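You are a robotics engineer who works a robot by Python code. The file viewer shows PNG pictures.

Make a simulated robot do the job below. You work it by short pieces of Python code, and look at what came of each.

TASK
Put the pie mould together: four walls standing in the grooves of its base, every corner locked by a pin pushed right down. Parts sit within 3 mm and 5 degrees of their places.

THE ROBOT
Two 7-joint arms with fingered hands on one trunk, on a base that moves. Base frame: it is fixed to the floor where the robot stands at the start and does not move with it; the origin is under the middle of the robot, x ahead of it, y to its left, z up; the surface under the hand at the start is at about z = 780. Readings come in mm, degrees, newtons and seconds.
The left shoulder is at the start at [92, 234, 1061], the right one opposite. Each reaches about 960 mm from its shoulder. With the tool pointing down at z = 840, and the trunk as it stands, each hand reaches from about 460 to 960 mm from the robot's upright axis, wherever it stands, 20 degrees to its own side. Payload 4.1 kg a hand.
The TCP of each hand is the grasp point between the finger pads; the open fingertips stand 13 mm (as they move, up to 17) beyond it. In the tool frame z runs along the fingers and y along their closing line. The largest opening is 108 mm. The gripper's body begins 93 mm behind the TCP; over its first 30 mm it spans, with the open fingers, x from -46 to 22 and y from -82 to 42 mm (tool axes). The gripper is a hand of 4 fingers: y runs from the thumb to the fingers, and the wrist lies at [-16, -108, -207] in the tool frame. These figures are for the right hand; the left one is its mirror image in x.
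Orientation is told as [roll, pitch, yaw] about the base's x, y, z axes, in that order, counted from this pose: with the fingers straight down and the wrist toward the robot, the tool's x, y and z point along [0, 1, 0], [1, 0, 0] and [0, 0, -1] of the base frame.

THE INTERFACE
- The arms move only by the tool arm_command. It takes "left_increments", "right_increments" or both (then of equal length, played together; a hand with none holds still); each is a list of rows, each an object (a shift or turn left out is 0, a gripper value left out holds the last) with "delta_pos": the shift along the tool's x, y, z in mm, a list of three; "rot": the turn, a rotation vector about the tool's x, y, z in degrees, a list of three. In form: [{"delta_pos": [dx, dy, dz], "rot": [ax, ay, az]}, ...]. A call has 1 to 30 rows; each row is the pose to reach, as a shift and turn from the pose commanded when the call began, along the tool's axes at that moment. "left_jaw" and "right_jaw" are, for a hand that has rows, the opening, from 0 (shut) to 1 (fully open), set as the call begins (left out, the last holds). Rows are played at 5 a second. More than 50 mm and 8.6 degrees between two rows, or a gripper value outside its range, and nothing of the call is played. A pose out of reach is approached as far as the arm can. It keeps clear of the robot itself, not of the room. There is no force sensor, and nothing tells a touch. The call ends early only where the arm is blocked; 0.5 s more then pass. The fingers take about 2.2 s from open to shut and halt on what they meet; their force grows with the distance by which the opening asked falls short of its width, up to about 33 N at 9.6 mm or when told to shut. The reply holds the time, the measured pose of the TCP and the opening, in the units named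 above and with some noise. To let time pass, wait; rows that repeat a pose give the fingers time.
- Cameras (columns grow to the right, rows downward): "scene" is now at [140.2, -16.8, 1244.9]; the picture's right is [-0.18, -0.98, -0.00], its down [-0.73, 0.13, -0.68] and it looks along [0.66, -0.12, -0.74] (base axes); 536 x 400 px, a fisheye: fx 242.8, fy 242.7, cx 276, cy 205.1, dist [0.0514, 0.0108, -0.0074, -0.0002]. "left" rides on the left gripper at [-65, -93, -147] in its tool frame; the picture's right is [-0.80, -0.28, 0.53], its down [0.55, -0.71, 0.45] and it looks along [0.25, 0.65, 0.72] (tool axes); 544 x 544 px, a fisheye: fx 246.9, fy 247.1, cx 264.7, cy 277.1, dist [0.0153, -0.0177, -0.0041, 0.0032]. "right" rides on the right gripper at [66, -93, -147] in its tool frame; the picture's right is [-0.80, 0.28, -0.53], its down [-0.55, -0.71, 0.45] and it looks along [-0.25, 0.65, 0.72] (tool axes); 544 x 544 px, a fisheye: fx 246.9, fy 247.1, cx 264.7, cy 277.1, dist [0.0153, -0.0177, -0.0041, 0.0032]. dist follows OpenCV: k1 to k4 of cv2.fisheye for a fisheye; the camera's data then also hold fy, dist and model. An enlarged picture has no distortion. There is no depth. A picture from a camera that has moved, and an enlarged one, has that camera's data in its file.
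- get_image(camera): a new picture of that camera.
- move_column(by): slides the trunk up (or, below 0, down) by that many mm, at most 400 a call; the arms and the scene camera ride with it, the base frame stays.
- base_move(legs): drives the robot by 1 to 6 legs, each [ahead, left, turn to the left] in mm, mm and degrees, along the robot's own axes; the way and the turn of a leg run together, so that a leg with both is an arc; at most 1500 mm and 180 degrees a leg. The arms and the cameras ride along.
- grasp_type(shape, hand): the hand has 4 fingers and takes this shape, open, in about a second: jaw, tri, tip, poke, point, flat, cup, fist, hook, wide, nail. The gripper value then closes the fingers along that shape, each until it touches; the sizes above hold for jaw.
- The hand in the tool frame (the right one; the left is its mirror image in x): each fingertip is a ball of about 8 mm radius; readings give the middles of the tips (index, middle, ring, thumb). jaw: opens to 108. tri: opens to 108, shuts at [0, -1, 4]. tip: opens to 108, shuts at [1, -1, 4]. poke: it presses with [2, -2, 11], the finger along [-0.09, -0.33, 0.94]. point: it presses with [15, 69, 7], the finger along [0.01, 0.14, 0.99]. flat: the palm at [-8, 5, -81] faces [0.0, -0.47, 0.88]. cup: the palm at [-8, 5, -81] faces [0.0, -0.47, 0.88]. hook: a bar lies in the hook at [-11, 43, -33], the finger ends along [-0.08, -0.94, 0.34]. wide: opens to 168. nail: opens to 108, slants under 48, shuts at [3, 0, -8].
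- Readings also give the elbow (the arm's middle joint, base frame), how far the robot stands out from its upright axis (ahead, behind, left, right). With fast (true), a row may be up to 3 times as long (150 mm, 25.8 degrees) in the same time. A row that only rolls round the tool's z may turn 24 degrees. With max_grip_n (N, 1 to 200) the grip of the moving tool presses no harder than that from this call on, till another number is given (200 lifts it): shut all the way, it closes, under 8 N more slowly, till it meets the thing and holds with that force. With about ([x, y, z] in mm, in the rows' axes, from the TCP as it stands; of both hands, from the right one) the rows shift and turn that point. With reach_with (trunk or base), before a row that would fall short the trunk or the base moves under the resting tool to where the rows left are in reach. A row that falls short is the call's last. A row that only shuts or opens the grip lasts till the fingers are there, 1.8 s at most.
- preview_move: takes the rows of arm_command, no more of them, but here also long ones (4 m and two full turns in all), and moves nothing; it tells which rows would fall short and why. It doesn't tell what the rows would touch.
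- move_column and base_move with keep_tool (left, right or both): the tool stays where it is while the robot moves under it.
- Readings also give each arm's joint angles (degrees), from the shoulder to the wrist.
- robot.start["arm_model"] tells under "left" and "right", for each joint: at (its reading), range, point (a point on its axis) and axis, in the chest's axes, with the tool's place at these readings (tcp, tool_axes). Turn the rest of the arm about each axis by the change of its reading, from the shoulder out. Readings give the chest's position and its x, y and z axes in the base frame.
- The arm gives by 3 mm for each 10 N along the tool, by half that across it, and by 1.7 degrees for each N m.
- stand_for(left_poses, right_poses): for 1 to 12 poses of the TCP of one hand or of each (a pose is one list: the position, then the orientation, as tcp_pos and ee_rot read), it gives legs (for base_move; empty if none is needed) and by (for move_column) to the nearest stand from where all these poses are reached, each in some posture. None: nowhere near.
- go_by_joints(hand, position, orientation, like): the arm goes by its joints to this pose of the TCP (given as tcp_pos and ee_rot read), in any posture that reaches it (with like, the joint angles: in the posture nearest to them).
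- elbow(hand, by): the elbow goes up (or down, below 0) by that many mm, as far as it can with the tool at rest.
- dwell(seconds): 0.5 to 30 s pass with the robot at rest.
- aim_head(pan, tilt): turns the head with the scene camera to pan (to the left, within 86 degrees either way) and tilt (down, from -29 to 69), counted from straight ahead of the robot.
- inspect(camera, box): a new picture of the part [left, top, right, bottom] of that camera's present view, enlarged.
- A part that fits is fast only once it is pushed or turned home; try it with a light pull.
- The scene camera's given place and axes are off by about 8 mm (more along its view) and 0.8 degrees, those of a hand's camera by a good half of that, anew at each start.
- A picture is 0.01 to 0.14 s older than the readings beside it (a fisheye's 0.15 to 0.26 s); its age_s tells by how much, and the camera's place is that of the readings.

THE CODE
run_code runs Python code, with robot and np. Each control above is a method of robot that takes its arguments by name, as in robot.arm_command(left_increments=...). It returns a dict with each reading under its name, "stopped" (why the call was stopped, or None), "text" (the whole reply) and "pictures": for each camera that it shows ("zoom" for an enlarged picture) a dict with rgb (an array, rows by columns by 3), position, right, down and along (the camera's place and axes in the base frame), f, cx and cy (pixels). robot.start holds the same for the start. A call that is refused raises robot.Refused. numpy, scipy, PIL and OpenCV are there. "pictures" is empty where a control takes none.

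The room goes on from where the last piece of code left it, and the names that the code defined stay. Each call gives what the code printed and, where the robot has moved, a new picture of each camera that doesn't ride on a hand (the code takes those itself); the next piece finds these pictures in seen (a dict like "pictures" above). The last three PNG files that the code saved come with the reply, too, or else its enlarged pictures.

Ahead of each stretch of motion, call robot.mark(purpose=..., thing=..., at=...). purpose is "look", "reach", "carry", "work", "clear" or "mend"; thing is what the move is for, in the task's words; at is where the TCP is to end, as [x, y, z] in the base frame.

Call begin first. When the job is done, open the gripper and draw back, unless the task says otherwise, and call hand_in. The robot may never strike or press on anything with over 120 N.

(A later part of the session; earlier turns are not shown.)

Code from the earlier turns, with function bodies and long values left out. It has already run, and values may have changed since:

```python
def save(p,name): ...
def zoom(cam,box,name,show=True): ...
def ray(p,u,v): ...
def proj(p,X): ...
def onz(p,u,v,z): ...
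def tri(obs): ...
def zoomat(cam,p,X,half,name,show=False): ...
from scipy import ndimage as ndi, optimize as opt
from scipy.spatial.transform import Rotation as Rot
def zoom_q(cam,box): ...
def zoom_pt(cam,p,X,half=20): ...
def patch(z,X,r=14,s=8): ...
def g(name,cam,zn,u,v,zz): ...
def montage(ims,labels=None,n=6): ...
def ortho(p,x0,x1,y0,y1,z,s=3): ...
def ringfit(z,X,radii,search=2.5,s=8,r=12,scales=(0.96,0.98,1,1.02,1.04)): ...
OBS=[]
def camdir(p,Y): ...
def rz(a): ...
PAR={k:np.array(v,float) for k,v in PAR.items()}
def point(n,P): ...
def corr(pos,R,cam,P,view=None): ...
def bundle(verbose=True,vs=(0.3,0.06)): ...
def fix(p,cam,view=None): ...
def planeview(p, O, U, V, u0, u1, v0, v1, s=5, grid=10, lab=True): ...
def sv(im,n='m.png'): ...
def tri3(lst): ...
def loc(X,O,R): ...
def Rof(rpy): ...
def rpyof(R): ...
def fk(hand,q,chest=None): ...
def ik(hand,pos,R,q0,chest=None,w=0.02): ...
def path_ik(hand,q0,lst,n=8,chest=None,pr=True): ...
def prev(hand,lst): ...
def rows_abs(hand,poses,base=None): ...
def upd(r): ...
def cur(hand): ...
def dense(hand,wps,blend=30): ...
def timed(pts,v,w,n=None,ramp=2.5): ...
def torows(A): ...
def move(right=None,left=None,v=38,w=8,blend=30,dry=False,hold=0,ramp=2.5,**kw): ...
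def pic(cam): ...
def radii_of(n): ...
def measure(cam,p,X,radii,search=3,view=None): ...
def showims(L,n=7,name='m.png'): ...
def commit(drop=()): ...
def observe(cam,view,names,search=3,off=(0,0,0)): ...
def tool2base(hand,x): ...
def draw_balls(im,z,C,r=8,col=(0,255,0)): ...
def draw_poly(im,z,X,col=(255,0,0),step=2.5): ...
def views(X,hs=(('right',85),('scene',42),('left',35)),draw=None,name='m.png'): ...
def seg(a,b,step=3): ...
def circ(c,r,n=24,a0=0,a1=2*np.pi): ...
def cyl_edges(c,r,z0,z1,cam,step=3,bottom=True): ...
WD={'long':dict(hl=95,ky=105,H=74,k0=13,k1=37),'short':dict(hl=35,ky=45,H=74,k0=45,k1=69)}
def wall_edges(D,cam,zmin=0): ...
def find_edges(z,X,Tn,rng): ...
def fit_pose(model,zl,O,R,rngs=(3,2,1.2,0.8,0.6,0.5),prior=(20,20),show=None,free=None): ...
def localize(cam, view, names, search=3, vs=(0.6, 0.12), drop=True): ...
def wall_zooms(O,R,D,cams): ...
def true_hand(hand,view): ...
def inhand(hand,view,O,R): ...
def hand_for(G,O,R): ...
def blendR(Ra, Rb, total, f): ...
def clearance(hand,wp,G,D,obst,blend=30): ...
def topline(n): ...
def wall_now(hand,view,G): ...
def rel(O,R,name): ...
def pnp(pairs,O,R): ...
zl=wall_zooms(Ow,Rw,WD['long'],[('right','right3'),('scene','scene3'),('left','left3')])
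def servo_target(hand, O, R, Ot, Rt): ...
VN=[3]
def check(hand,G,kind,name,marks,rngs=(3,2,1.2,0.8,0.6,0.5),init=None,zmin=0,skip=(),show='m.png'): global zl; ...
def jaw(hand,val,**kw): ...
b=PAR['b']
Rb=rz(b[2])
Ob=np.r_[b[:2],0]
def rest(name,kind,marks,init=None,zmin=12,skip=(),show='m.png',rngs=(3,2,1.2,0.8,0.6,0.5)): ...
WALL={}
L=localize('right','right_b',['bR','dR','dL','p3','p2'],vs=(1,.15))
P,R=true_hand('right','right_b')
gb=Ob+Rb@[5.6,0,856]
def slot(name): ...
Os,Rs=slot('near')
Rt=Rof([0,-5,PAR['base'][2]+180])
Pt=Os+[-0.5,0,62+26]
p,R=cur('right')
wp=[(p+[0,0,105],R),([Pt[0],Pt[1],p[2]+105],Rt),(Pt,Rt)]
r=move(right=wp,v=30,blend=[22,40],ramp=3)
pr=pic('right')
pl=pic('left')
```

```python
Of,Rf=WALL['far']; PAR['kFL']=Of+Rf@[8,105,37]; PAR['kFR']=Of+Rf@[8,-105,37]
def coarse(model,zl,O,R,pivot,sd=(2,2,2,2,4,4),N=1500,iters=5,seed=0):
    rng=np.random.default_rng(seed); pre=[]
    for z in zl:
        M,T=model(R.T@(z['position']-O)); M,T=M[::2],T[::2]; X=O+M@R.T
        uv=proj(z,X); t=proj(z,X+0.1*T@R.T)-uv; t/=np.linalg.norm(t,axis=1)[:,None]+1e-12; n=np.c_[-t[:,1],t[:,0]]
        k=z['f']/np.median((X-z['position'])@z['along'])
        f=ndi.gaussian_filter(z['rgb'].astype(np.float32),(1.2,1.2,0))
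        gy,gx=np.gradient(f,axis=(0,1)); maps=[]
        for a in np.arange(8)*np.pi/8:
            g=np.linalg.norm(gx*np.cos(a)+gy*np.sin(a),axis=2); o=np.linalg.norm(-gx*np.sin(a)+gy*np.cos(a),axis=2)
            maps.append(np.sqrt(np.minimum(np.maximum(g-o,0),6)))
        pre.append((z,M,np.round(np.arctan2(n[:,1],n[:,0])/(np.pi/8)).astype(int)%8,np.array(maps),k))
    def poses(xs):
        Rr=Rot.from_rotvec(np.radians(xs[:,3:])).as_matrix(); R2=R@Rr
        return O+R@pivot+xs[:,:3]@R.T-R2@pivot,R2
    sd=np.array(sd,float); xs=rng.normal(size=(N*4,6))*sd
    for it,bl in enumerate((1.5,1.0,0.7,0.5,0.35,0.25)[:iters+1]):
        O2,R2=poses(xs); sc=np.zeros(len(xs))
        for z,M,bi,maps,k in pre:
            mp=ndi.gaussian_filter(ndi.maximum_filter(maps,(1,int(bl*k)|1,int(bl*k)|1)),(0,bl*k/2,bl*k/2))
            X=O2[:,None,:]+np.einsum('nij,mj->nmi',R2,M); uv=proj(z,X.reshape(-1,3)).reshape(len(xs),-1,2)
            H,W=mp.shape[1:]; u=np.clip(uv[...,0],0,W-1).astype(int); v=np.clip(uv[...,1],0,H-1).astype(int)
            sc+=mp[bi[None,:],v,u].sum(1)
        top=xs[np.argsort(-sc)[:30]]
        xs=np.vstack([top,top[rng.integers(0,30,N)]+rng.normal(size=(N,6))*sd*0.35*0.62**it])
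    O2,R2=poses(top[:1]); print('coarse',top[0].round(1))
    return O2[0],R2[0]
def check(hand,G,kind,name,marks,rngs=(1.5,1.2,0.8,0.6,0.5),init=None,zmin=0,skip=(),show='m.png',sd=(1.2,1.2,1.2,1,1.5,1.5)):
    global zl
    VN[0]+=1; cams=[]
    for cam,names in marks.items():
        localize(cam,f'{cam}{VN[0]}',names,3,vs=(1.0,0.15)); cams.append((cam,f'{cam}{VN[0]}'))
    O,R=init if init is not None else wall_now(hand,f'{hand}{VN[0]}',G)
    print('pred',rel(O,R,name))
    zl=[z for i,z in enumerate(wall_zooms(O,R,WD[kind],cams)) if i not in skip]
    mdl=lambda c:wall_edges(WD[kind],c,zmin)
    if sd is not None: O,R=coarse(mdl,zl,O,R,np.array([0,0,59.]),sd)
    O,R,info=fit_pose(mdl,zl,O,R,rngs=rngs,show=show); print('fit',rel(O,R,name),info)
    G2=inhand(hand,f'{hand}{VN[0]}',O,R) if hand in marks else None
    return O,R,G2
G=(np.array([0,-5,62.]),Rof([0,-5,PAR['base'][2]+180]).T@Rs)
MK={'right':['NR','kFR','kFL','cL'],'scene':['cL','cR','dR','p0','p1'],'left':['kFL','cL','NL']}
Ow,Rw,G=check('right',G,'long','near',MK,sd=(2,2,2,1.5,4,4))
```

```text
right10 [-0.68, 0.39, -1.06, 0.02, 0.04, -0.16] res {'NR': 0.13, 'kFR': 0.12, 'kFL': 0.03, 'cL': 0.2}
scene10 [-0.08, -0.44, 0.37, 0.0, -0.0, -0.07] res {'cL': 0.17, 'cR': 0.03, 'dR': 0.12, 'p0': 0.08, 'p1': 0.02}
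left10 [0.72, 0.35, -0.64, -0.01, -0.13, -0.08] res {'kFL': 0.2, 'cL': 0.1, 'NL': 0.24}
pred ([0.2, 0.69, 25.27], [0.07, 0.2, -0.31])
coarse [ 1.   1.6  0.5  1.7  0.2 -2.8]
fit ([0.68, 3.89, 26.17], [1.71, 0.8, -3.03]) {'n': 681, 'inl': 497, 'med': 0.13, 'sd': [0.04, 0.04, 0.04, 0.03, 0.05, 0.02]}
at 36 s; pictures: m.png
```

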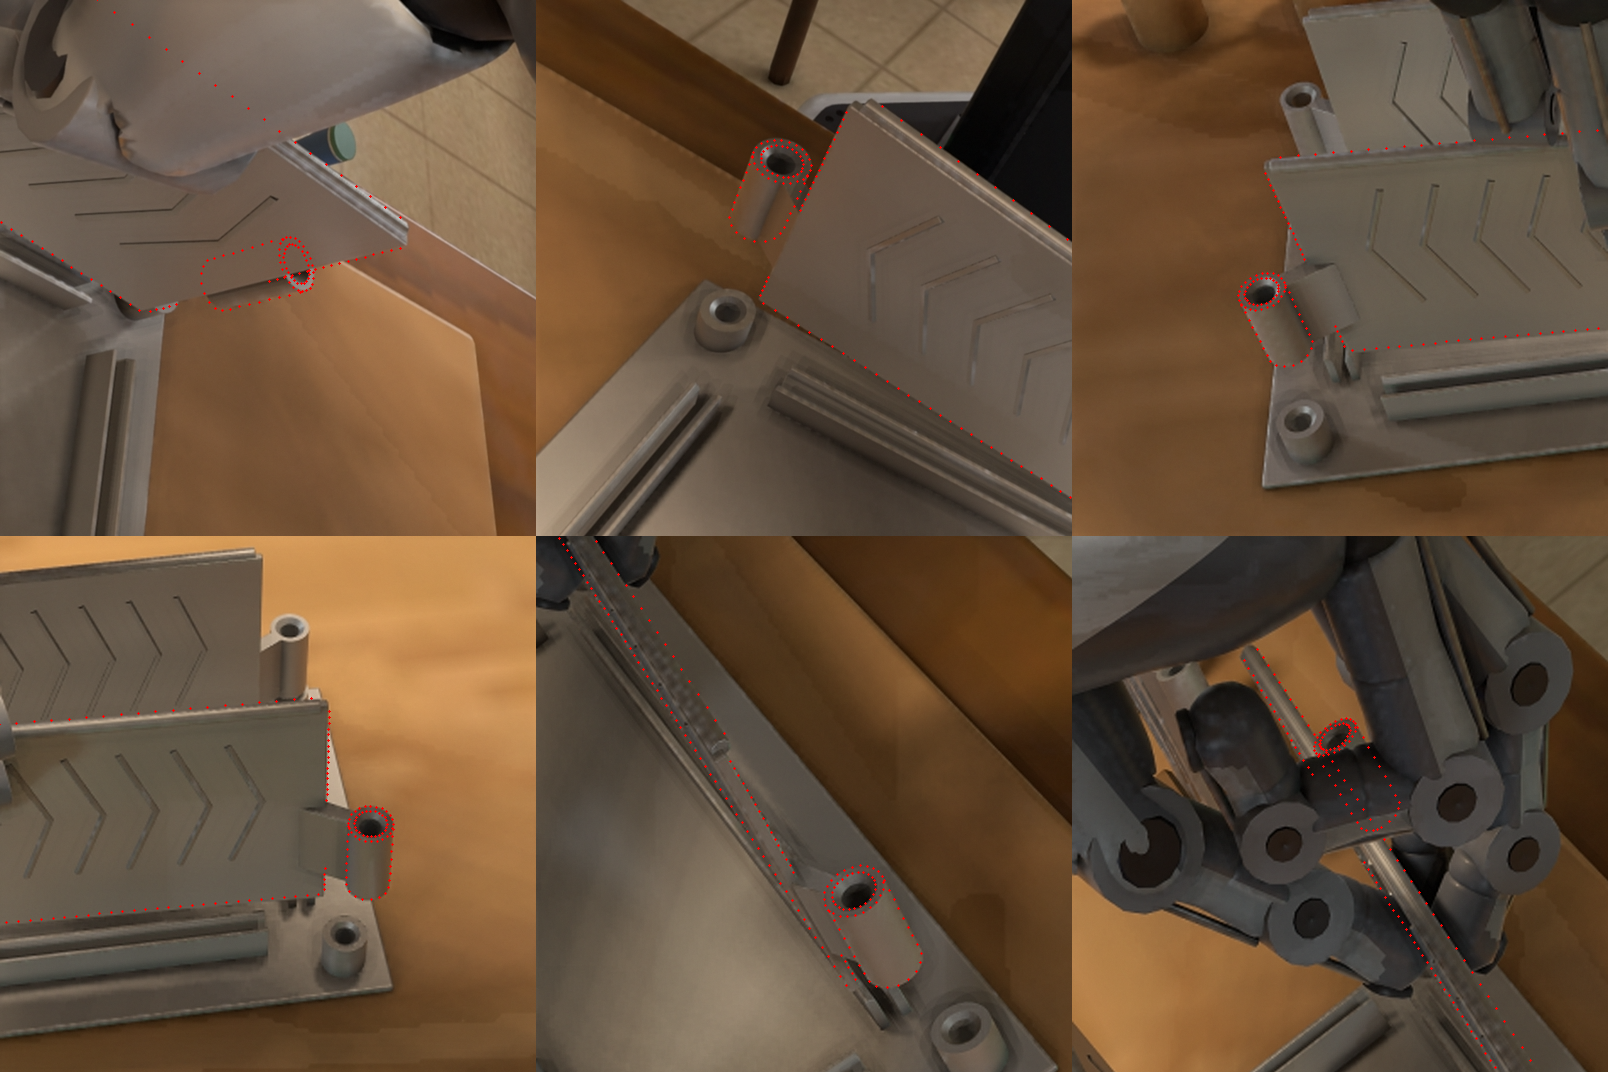

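```python
Pt,Rt=servo_target('right',Ow,Rw,Os+[0,0,13.5],Rs); print(Pt,rpyof(Rt))
r=move(right=[(Pt,Rt)],v=5,w=1.5); print(r['right_fingertips'])
MK={'right':['NR','kFR','kFL'],'scene':['NL','NR','dR','p0','p1','kFL','kFR'],'left':['kFL','NL']}
Ow,Rw,G=check('right',G,'long','near',MK)
```

```text
[460.9  -0.4 869.3] [ -1.5  -5.6 179.8]
rows 6 t 38.2 stopped None
  right [462.4, -1.1, 869.7] [-1.6, -5.5, 179.9] w 0.2 q [110.5, 32.5, -116.7, 86.5, -22.2, 82.2, 44.8]
[[6.5, 7.5, 3.8], [-9.3, 4.7, 3.7], [-26.7, -5.0, -70.4], [0.8, -5.6, 2.6]]
right11 [0.19, -0.77, -0.49, 0.06, 0.01, 0.03] res {'NR': 0.04, 'kFR': 0.04, 'kFL': 0.01}
scene11 [0.47, -0.38, 0.16, -0.02, -0.04, -0.04] res {'NL': 0.1, 'NR': 0.23, 'dR': 0.28, 'p0': 0.15, 'p1': 0.16, 'kFL': 0.1, 'kFR': 0.11}
left11 [-0.08, -0.02, 0.04, 0.01, -0.01, 0.09] res {'kFL': 0.05, 'NL': 0.05}
pred ([-0.14, 0.84, 14.53], [0.09, 0.01, 0.03])
coarse [-0.8 -1.7 -0.4  0.1 -0.1 -1.7]
fit ([-0.92, -0.67, 13.8], [0.16, 0.09, -1.72]) {'n': 677, 'inl': 482, 'med': 0.15, 'sd': [0.03, 0.04, 0.05, 0.03, 0.05, 0.02]}
at 38 s; pictures: scene, m.png
```

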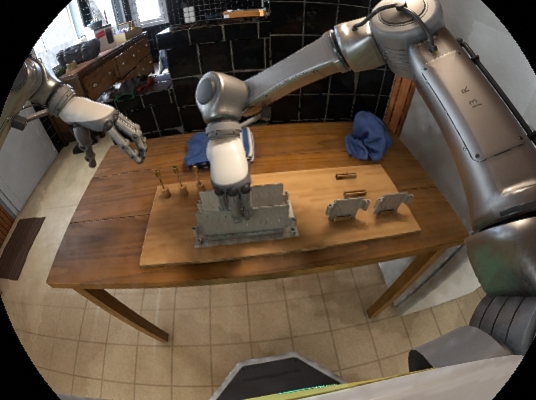

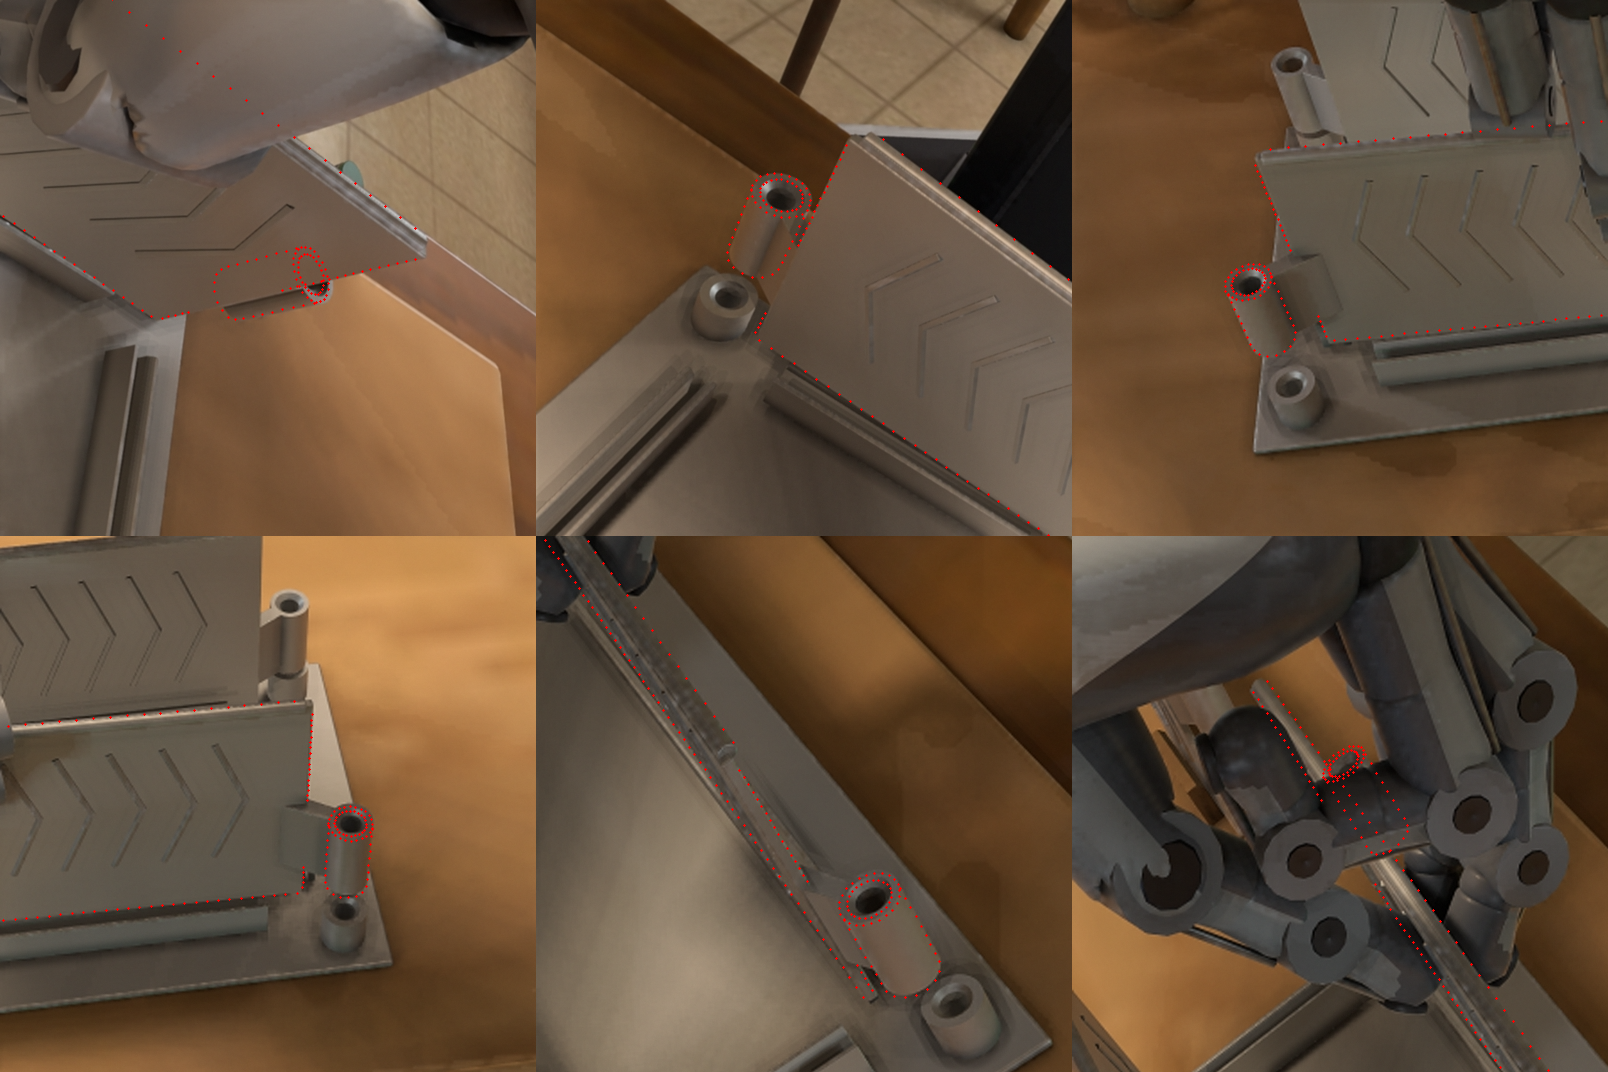

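```python
P1,R1=servo_target('right',Ow,Rw,Os+[0,0,11],Rs)
P2,R2=servo_target('right',Ow,Rw,Os+[0,0,5],Rs)
r=move(right=[(P1,R1),(P2,R2)],v=2.5,w=0.8,blend=1.5,ramp=1.5); print(r['right_fingertips'])
e=bundle(True,vs=(0.8,0.12))
Ow,Rw,G=check('right',G,'long','near',MK,zmin=8)
```

```text
rows 6 t 39.9 stopped None
  right [460.7, -0.4, 865.4] [-1.9, -5.5, -178.4] w 0.2 q [110.0, 31.9, -116.5, 86.1, -23.0, 82.8, 43.6]
[[8.5, 6.8, 3.9], [-9.3, 4.7, 3.7], [-26.7, -5.0, -70.4], [0.8, -5.6, 2.6]]
base [497.4, -4.12, -2.99, 805.8] +- [0.41, 0.4, 0.11, 2.14]
LW [210.12, 89.98] +- [0.42, 0.18]
a [592.03, -299.62, -2.98] +- [0.54, 0.51, 0.12]
b [522.08, -295.93, -2.98] +- [0.53, 0.51, 0.11]
c [452.64, -232.15, -2.98] +- [0.49, 0.46, 0.14]
d [446.45, -352.07, -2.99] +- [0.64, 0.63, 0.14]
zk [829.36, 861.18] +- [2.14, 2.13]
p0 [625.95, 198.25] +- [0.66, 0.71]
p1 [628.11, 150.38] +- [0.6, 0.63]
p2 [621.55, 102.03] +- [0.52, 0.55]
p3 [619.94, 46.97] +- [0.45, 0.46]
zp [884.5] +- [2.13]
cam_scene [-4.95, 0.76, 3.66, -0.61, 0.25, 0.7, -0.01] +- [0.94, 1.67, 1.86, 0.08, 0.09, 0.09, 0.09]
cam_left [-3.85, 0.81, 0.08, -0.37, 0.32, 0.08, 0.02] +- [1.38, 1.24, 1.75, 0.09, 0.08, 0.1, 0.1]
cam_right [-0.66, -1.52, 4.47, 0.32, 0.28, 0.48, -0.03] +- [1.22, 1.1, 1.48, 0.1, 0.09, 0.09, 0.09]
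kFL [547.94, 98.82, 831.81] +- [0.52, 0.56, 2.15]
kFR [537.4, -110.98, 831.94] +- [0.4, 0.37, 2.17]
rms 0.071 worst [('p3', 'left0', np.float64(0.3)), ('NR', 'scene11', np.float64(0.26)), ('cL', 'right10', np.float64(0.2)), ('p2', 'left0', np.float64(0.2)), ('dR', 'scene11', np.float64(0.19))]
right12 [-0.24, -0.08, 0.78, 0.04, -0.01, 0.0] res {'NR': 0.02, 'kFR': 0.01, 'kFL': 0.02}
scene12 [0.16, -0.26, 0.04, -0.01, -0.01, -0.04] res {'NL': 0.07, 'NR': 0.35, 'dR': 0.18, 'p0': 0.06, 'p1': 0.1, 'kFL': 0.04, 'kFR': 0.03}
left12 [-0.16, 0.12, -0.28, -0.01, -0.01, 0.03] res {'kFL': 0.04, 'NL': 0.03}
pred ([1.07, -1.85, 8.14], [-0.15, 0.1, -0.02])
coarse [-0.9  0.4  3.1  0.2  0.1 -2.4]
fit ([0.08, -1.17, 11.37], [0.07, 0.2, -2.39]) {'n': 553, 'inl': 457, 'med': 0.1, 'sd': [0.07, 0.04, 0.05, 0.03, 0.07, 0.02]}
at 40 s; pictures: scene, m.png
```

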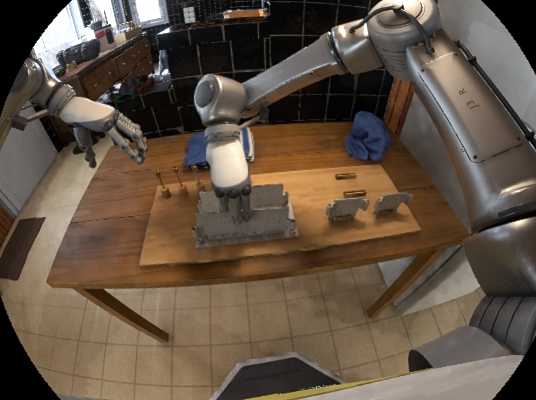

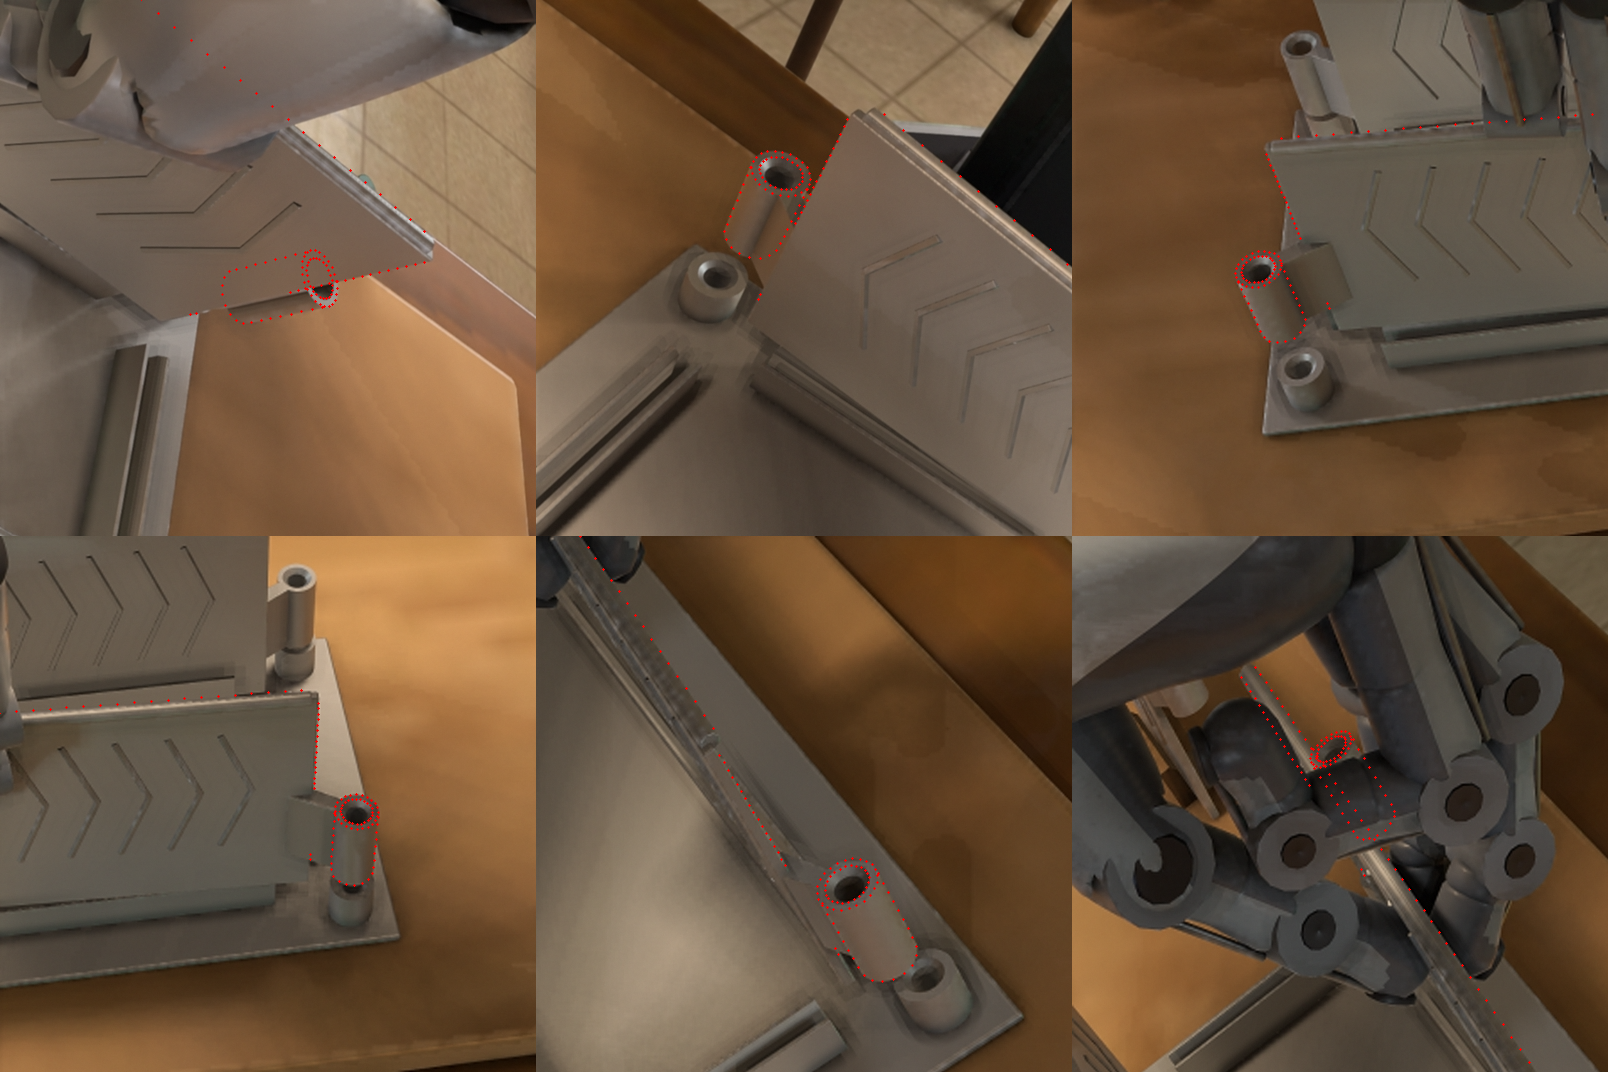

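```python
robot.mark(purpose='mend',thing='long wall (near groove)',at=(Os+[0,0,62]).round(1).tolist())
p,R=cur('right')
r=move(right=[(p+[0,0,8],R)],v=4); print(r['right_fingertips'])
MK={'right':['NR','kFR','kFL'],'scene':['NL','dR','dL','p0','p1','kFL','kFR'],'left':['kFL','NL']}
Ow,Rw,G=check('right',G,'long','near',MK,zmin=0,init=(Ow+[0,0,1.5],Rw))
```

```text
rows 5 t 41.4 stopped None
  right [462.3, -1.3, 869.1] [-2.0, -5.5, -178.2] w 0.2 q [110.3, 32.3, -116.3, 86.3, -23.0, 83.0, 43.7]
[[8.5, 6.8, 3.9], [-9.3, 4.7, 3.7], [-26.7, -5.0, -70.4], [0.8, -5.6, 2.6]]
right13 [0.76, -1.29, -1.17, 0.06, 0.04, -0.0] res {'NR': 0.04, 'kFR': 0.02, 'kFL': 0.03}
scene13 [0.14, -0.65, 0.2, -0.04, -0.02, -0.07] res {'NL': 0.13, 'dR': 0.05, 'dL': 0.18, 'p0': 0.1, 'p1': 0.12, 'kFL': 0.1, 'kFR': 0.17}
left13 [-0.11, 0.2, -0.29, -0.02, 0.0, 0.03] res {'kFL': 0.04, 'NL': 0.03}
pred ([0.08, -1.17, 12.87], [0.07, 0.2, -2.39])
coarse [-0.5  1.   0.3 -1.1 -0.7  0.2]
fit ([0.34, -1.11, 13.54], [-0.93, -0.57, -2.14]) {'n': 686, 'inl': 517, 'med': 0.11, 'sd': [0.04, 0.04, 0.05, 0.03, 0.05, 0.02]}
at 41 s; pictures: scene, m.png
```

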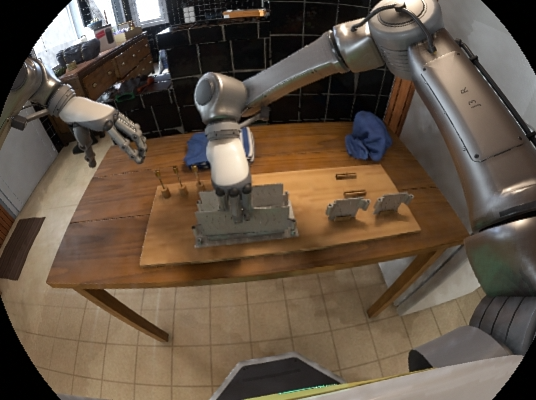

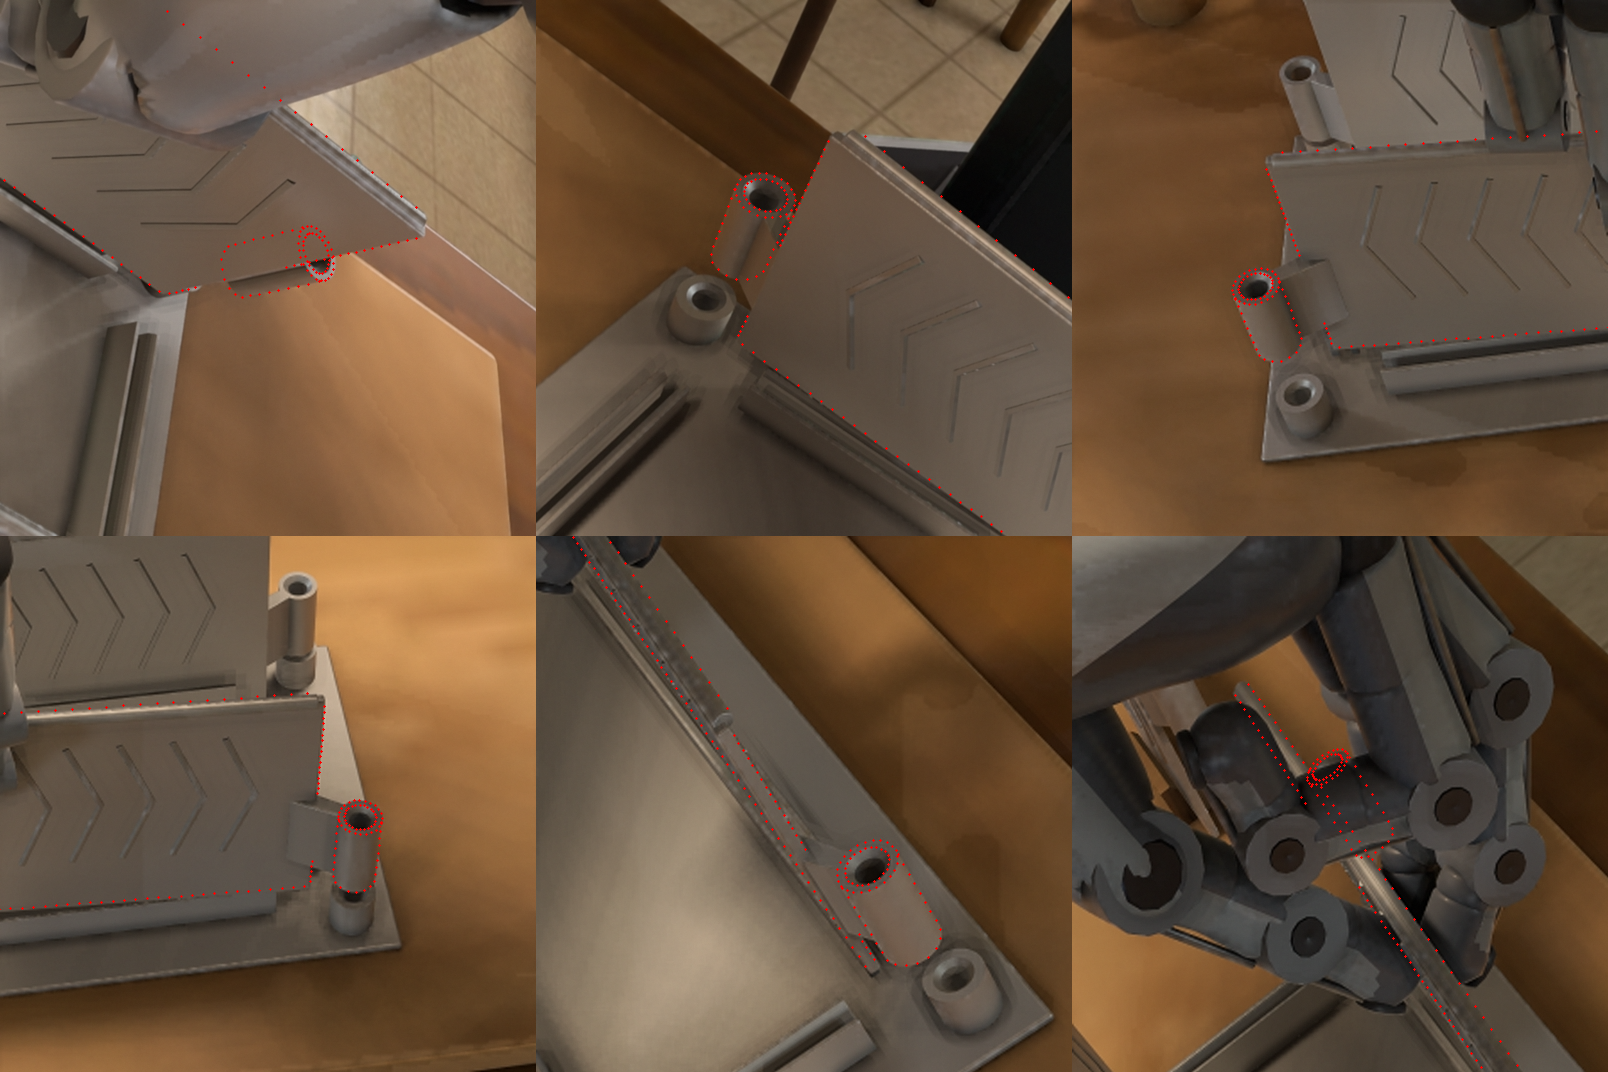

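```python
P1,R1=servo_target('right',Ow,Rw,Os+[0,0,13.3],Rs)
r=move(right=[(P1,R1)],v=2.5,w=1.2,ramp=1.5); print(r['right_fingertips'])
Ow,Rw,G=check('right',G,'long','near',MK,zmin=0)
```

```text
rows 4 t 42.7 stopped None
  right [462.2, -0.7, 869.1] [-0.6, -5.0, -176.4] w 0.2 q [110.9, 31.2, -116.5, 85.6, -24.0, 84.2, 43.3]
[[8.5, 6.8, 3.9], [-10.0, 6.3, 4.6], [-26.7, -5.0, -70.4], [0.8, -5.6, 2.6]]
right14 [0.27, -1.31, -1.52, -0.01, 0.0, -0.04] res {'NR': 0.02, 'kFR': 0.07, 'kFL': 0.04}
scene14 [0.02, -0.63, 0.03, -0.04, -0.01, -0.07] res {'NL': 0.16, 'dR': 0.05, 'dL': 0.19, 'p0': 0.1, 'p1': 0.1, 'kFL': 0.08, 'kFR': 0.12}
left14 [-0.09, 0.15, -0.35, -0.01, 0.01, 0.03] res {'kFL': 0.04, 'NL': 0.04}
pred ([-0.94, 0.09, 13.34], [0.38, 0.16, -0.22])
coarse [0.1 0.8 0.  0.7 0.3 1.2]
fit ([-1.33, 1.55, 13.68], [1.15, 0.49, 1.09]) {'n': 673, 'inl': 545, 'med': 0.1, 'sd': [0.03, 0.03, 0.05, 0.03, 0.05, 0.02]}
at 43 s; pictures: scene, m.png
```

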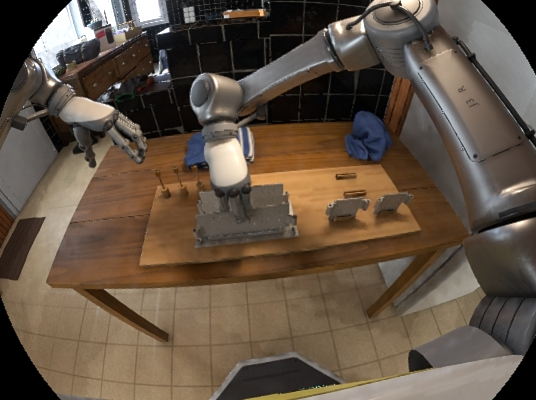

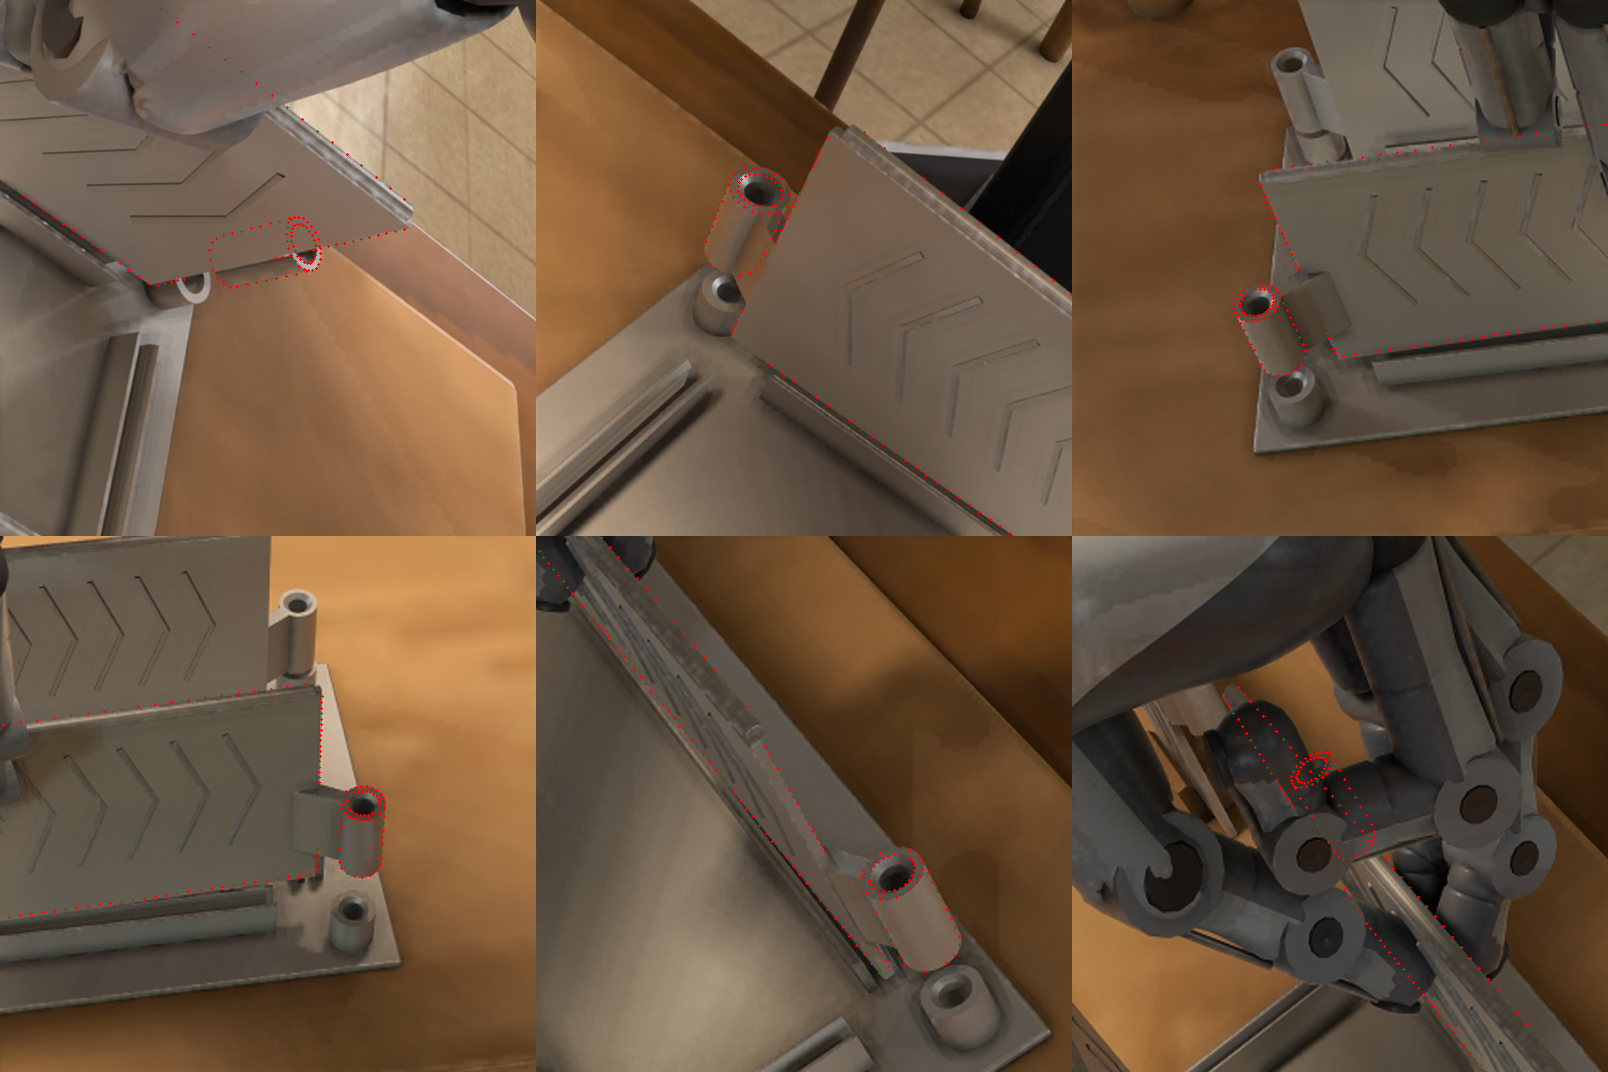

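```python
robot.mark(purpose='carry',thing='long wall (near groove)',at=(Os+[0,0,62]).round(1).tolist())
def rv(*a): return Rot.from_rotvec(np.radians(a)).as_matrix()
P1,R1=servo_target('right',Ow,Rw,Os+Rs@[0,0.7,12.3],Rs@rv(1.15,0.3,0))
P2,R2=servo_target('right',Ow,Rw,Os+Rs@[0,0.3,7],Rs@rv(0.8,0.2,0))
r=move(right=[(P1,R1),(P2,R2)],v=1.6,w=0.6,blend=0.7,ramp=1.5); print(r['right_fingertips'])
Ow,Rw,G=check('right',G,'long','near',MK,zmin=6)
```

```text
rows 7 t 44.6 stopped None
  right [460.1, -1.2, 867.4] [-1.1, -5.6, -177.1] w 0.2 q [110.2, 31.3, -116.4, 85.8, -23.7, 83.7, 43.5]
[[8.9, 7.2, 4.7], [-10.0, 6.3, 4.6], [-26.7, -5.0, -70.4], [0.8, -5.8, 1.5]]
right15 [-0.37, -0.05, -0.03, 0.0, -0.01, 0.06] res {'NR': 0.03, 'kFR': 0.03, 'kFL': 0.02}
scene15 [-0.05, -0.91, 0.23, -0.06, -0.01, -0.08] res {'NL': 0.22, 'dR': 0.05, 'dL': 0.22, 'p0': 0.1, 'p1': 0.08, 'kFL': 0.06, 'kFR': 0.18}
left15 [-0.14, 0.23, -0.35, -0.03, 0.0, 0.02] res {'kFL': 0.04, 'NL': 0.04}
pred ([1.66, 1.3, 10.0], [0.8, -0.2, 0.29])
coarse [-0.4 -0.7  1.3 -0.8  0.4  1.9]
fit ([0.83, -0.17, 11.39], [0.05, 0.12, 2.24]) {'n': 524, 'inl': 442, 'med': 0.1, 'sd': [0.07, 0.04, 0.05, 0.03, 0.07, 0.02]}
at 45 s; pictures: scene, m.png
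```

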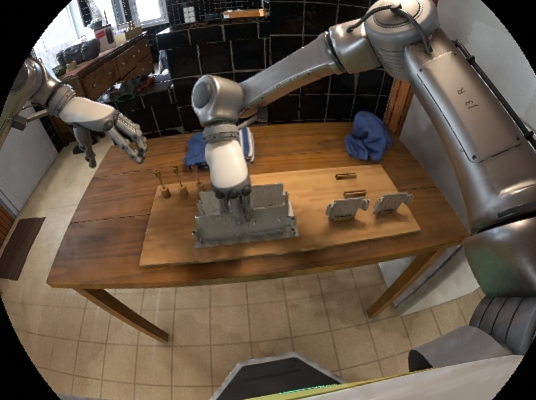

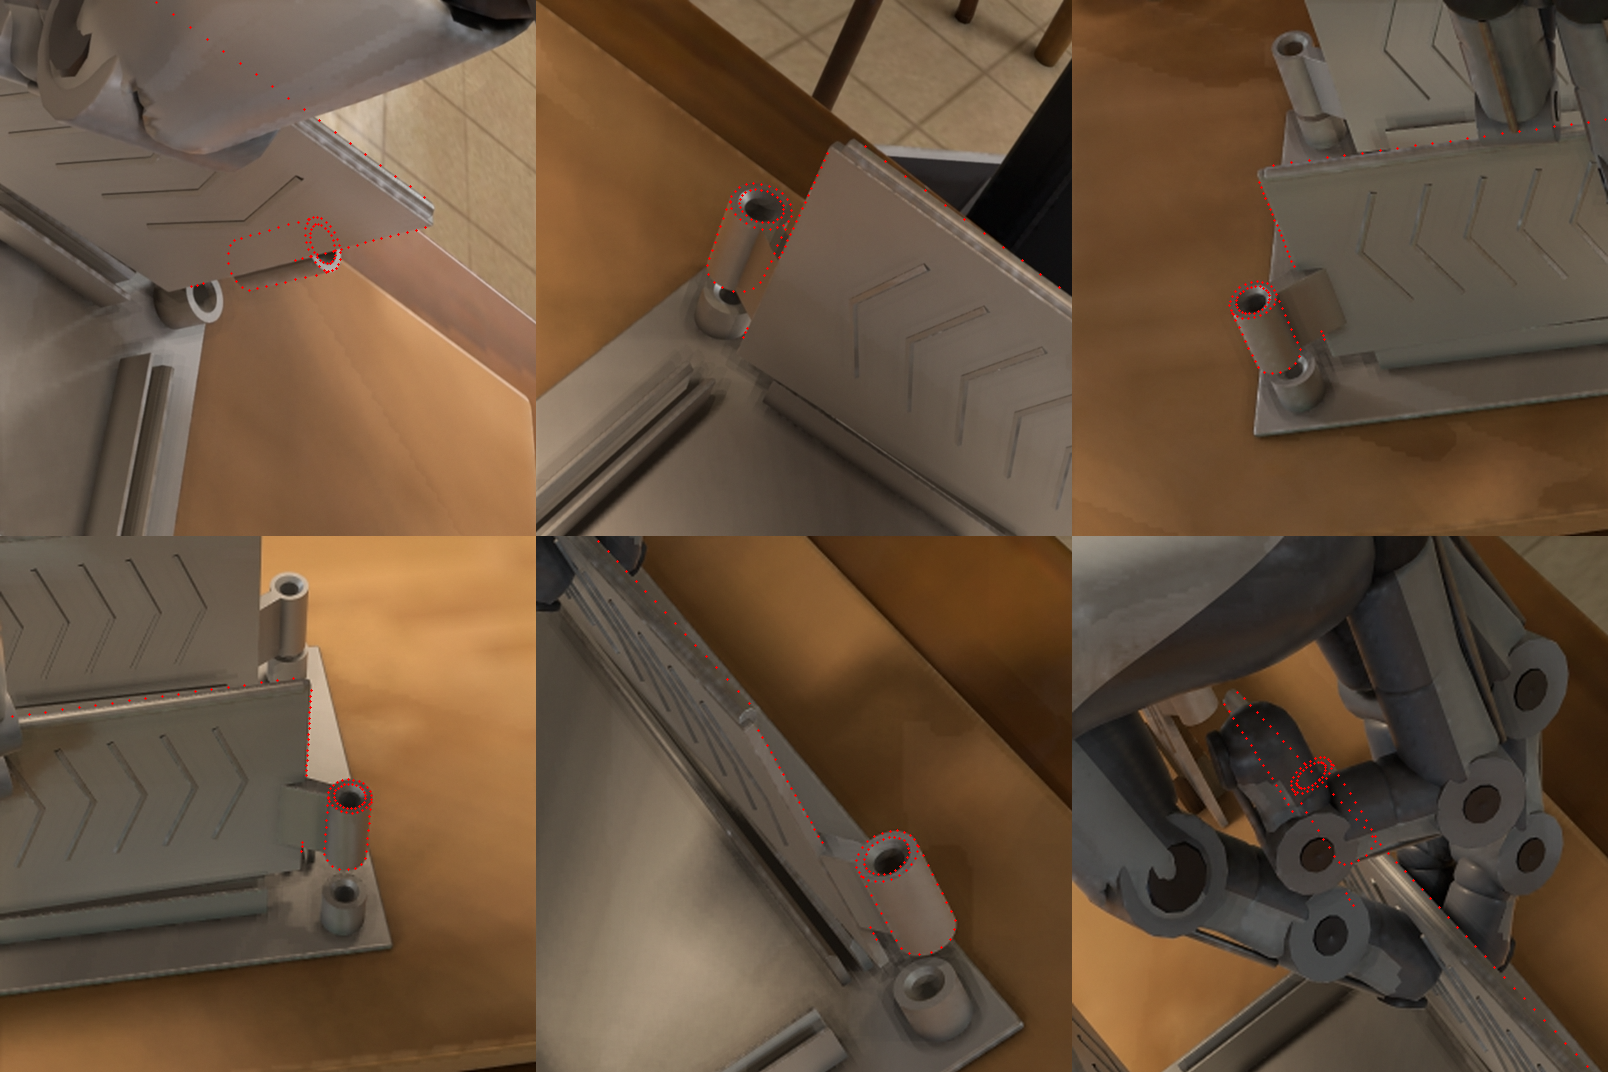

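```python
robot.mark(purpose='mend',thing='long wall (near groove)',at=(Os+[0,0,62]).round(1).tolist())
P1,R1=servo_target('right',Ow,Rw,Ow+Rs@[-0.5,0,3.0],Rw@rv(0,0,-1))
P2,R2=servo_target('right',Ow,Rw,Ow+Rs@[-0.8,0,2.8],Rw@rv(0,0,-3.6))
r=move(right=[(P1,R1),(P2,R2)],v=2,w=0.8,blend=1,ramp=1); print(r['right_fingertips'])
Ow,Rw,G=check('right',G,'long','near',MK,zmin=6,init=(Os+[0,0,10.5],Rs@rv(0,0,0.5)))
```

```text
rows 6 t 46.3 stopped None
  right [460.2, -0.8, 867.1] [-1.1, -5.2, 179.4] w 0.0 q [110.1, 32.4, -116.5, 86.7, -22.8, 81.7, 45.8]
[[8.4, 6.0, 4.1], [-10.0, 6.3, 4.6], [-26.7, -5.0, -70.4], [0.8, -5.8, 1.5]]
right16 [0.07, -0.7, -0.44, 0.09, -0.01, 0.01] res {'NR': 0.06, 'kFR': 0.08, 'kFL': 0.03}
scene16 [0.17, -0.92, 0.47, -0.05, -0.03, -0.1] res {'NL': 0.25, 'dR': 0.06, 'dL': 0.24, 'p0': 0.18, 'p1': 0.14, 'kFL': 0.12, 'kFR': 0.23}
left16 [-0.2, 0.24, -0.31, -0.03, -0.01, 0.02] res {'kFL': 0.04, 'NL': 0.03}
pred ([-0.02, 0.1, 10.64], [0.0, 0.0, 0.51])
coarse [ 0.3 -0.7  0.5 -0.  -0.8  1.2]
fit ([0.81, -0.6, 11.52], [0.12, -0.72, 1.88]) {'n': 522, 'inl': 460, 'med': 0.09, 'sd': [0.07, 0.03, 0.05, 0.03, 0.07, 0.02]}
at 46 s; pictures: scene, m.png
```

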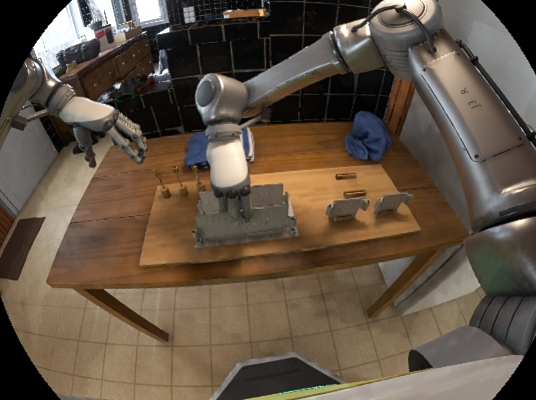

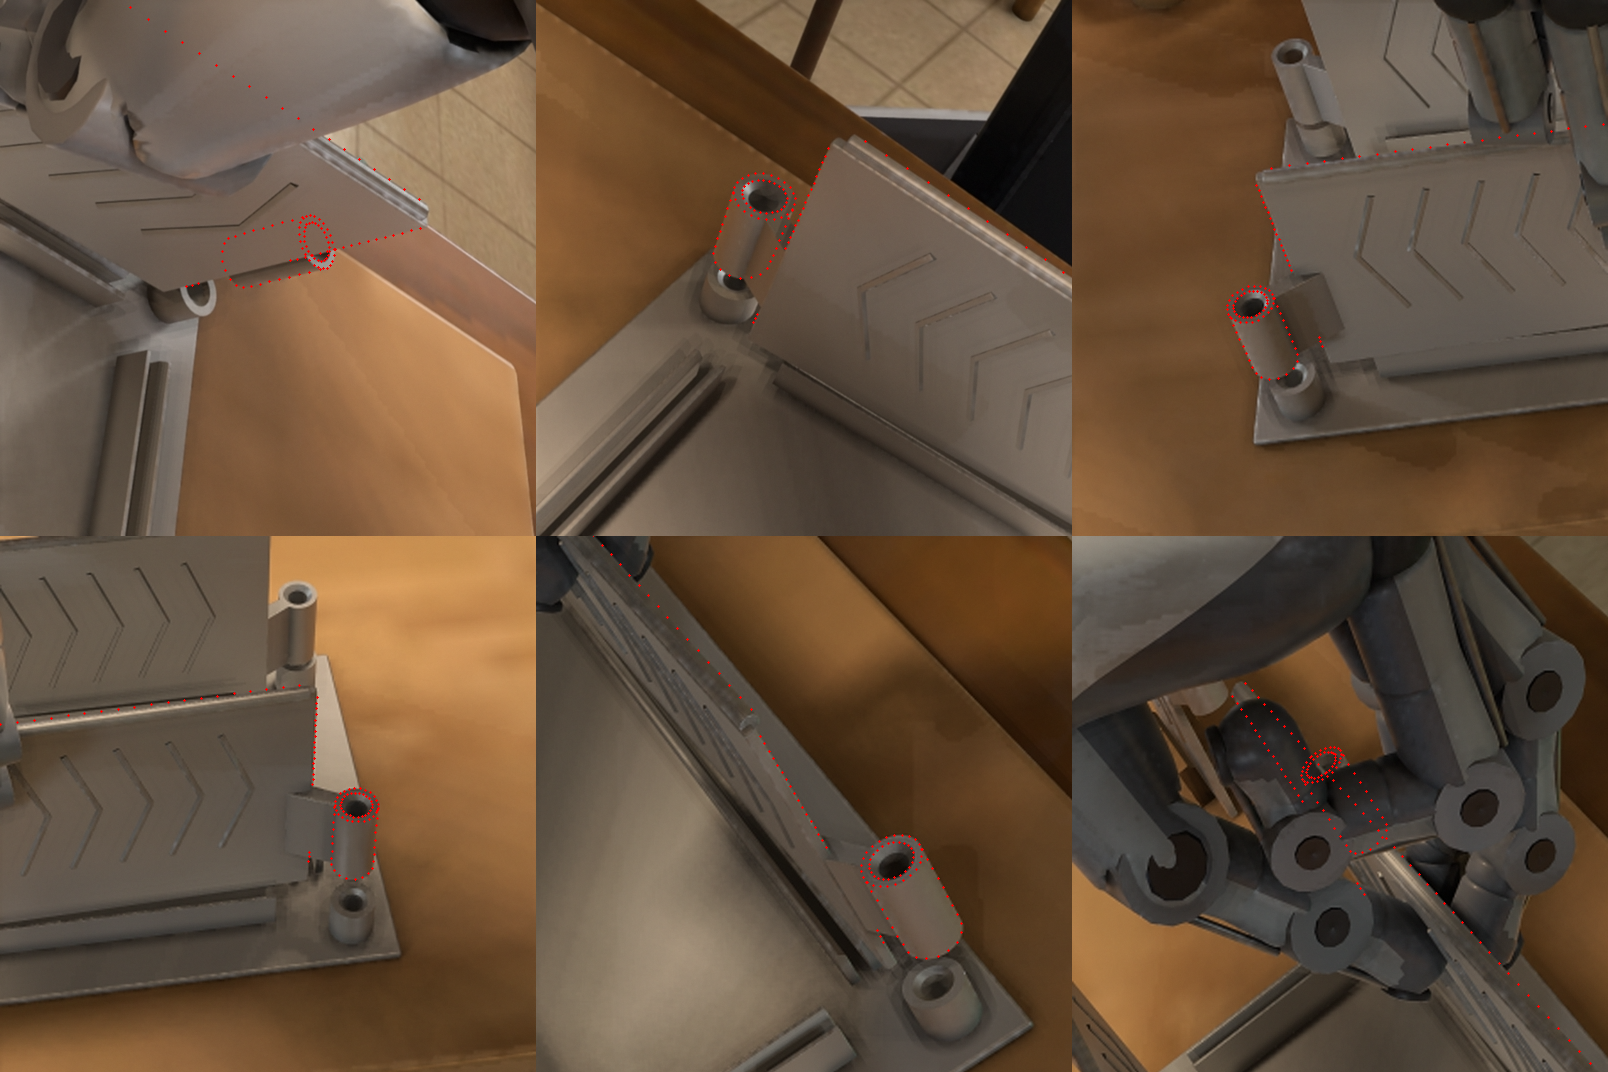

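```python
W=[servo_target('right',Ow,Rw,Ow+Rs@d,Rw@rv(0,0,y)) for d,y in (([-0.3,3.5,0.7],-0.8),([-0.3,-2.0,0.7],-1.5),([-0.3,0.6,0.3],-1.5))]
r=move(right=W,v=2,w=0.8,blend=0.3,ramp=1); print(r['right_fingertips'])
Ow,Rw,G=check('right',G,'long','near',MK,zmin=6,init=(Os+[0,0,10.5],Rs@rv(0,0,0.5)))
```

```text
rows 7 t 48.2 stopped None
  right [463.3, -0.6, 867.1] [-0.9, -5.4, 177.9] w 0.0 q [110.3, 32.6, -117.1, 86.8, -21.9, 81.0, 46.2]
[[9.2, 7.1, 3.8], [-10.0, 5.4, 3.3], [-26.7, -5.0, -70.4], [0.8, -5.8, 1.5]]
right17 [0.73, -0.3, -0.42, 0.04, 0.07, 0.09] res {'NR': 0.07, 'kFR': 0.04, 'kFL': 0.02}
scene17 [0.32, -1.04, 0.35, -0.06, -0.04, -0.11] res {'NL': 0.27, 'dR': 0.08, 'dL': 0.29, 'p0': 0.16, 'p1': 0.23, 'kFL': 0.15, 'kFR': 0.34}
left17 [-0.08, 0.19, -0.21, -0.02, 0.0, 0.03] res {'kFL': 0.03, 'NL': 0.03}
pred ([-0.02, 0.1, 10.64], [0.0, 0.0, 0.51])
coarse [-0.7 -0.8  0.8  0.   0.5 -2.5]
fit ([-1.22, -0.56, 11.57], [0.11, 0.35, -1.91]) {'n': 541, 'inl': 454, 'med': 0.1, 'sd': [0.07, 0.03, 0.04, 0.02, 0.07, 0.02]}
at 48 s; pictures: scene, m.png
```

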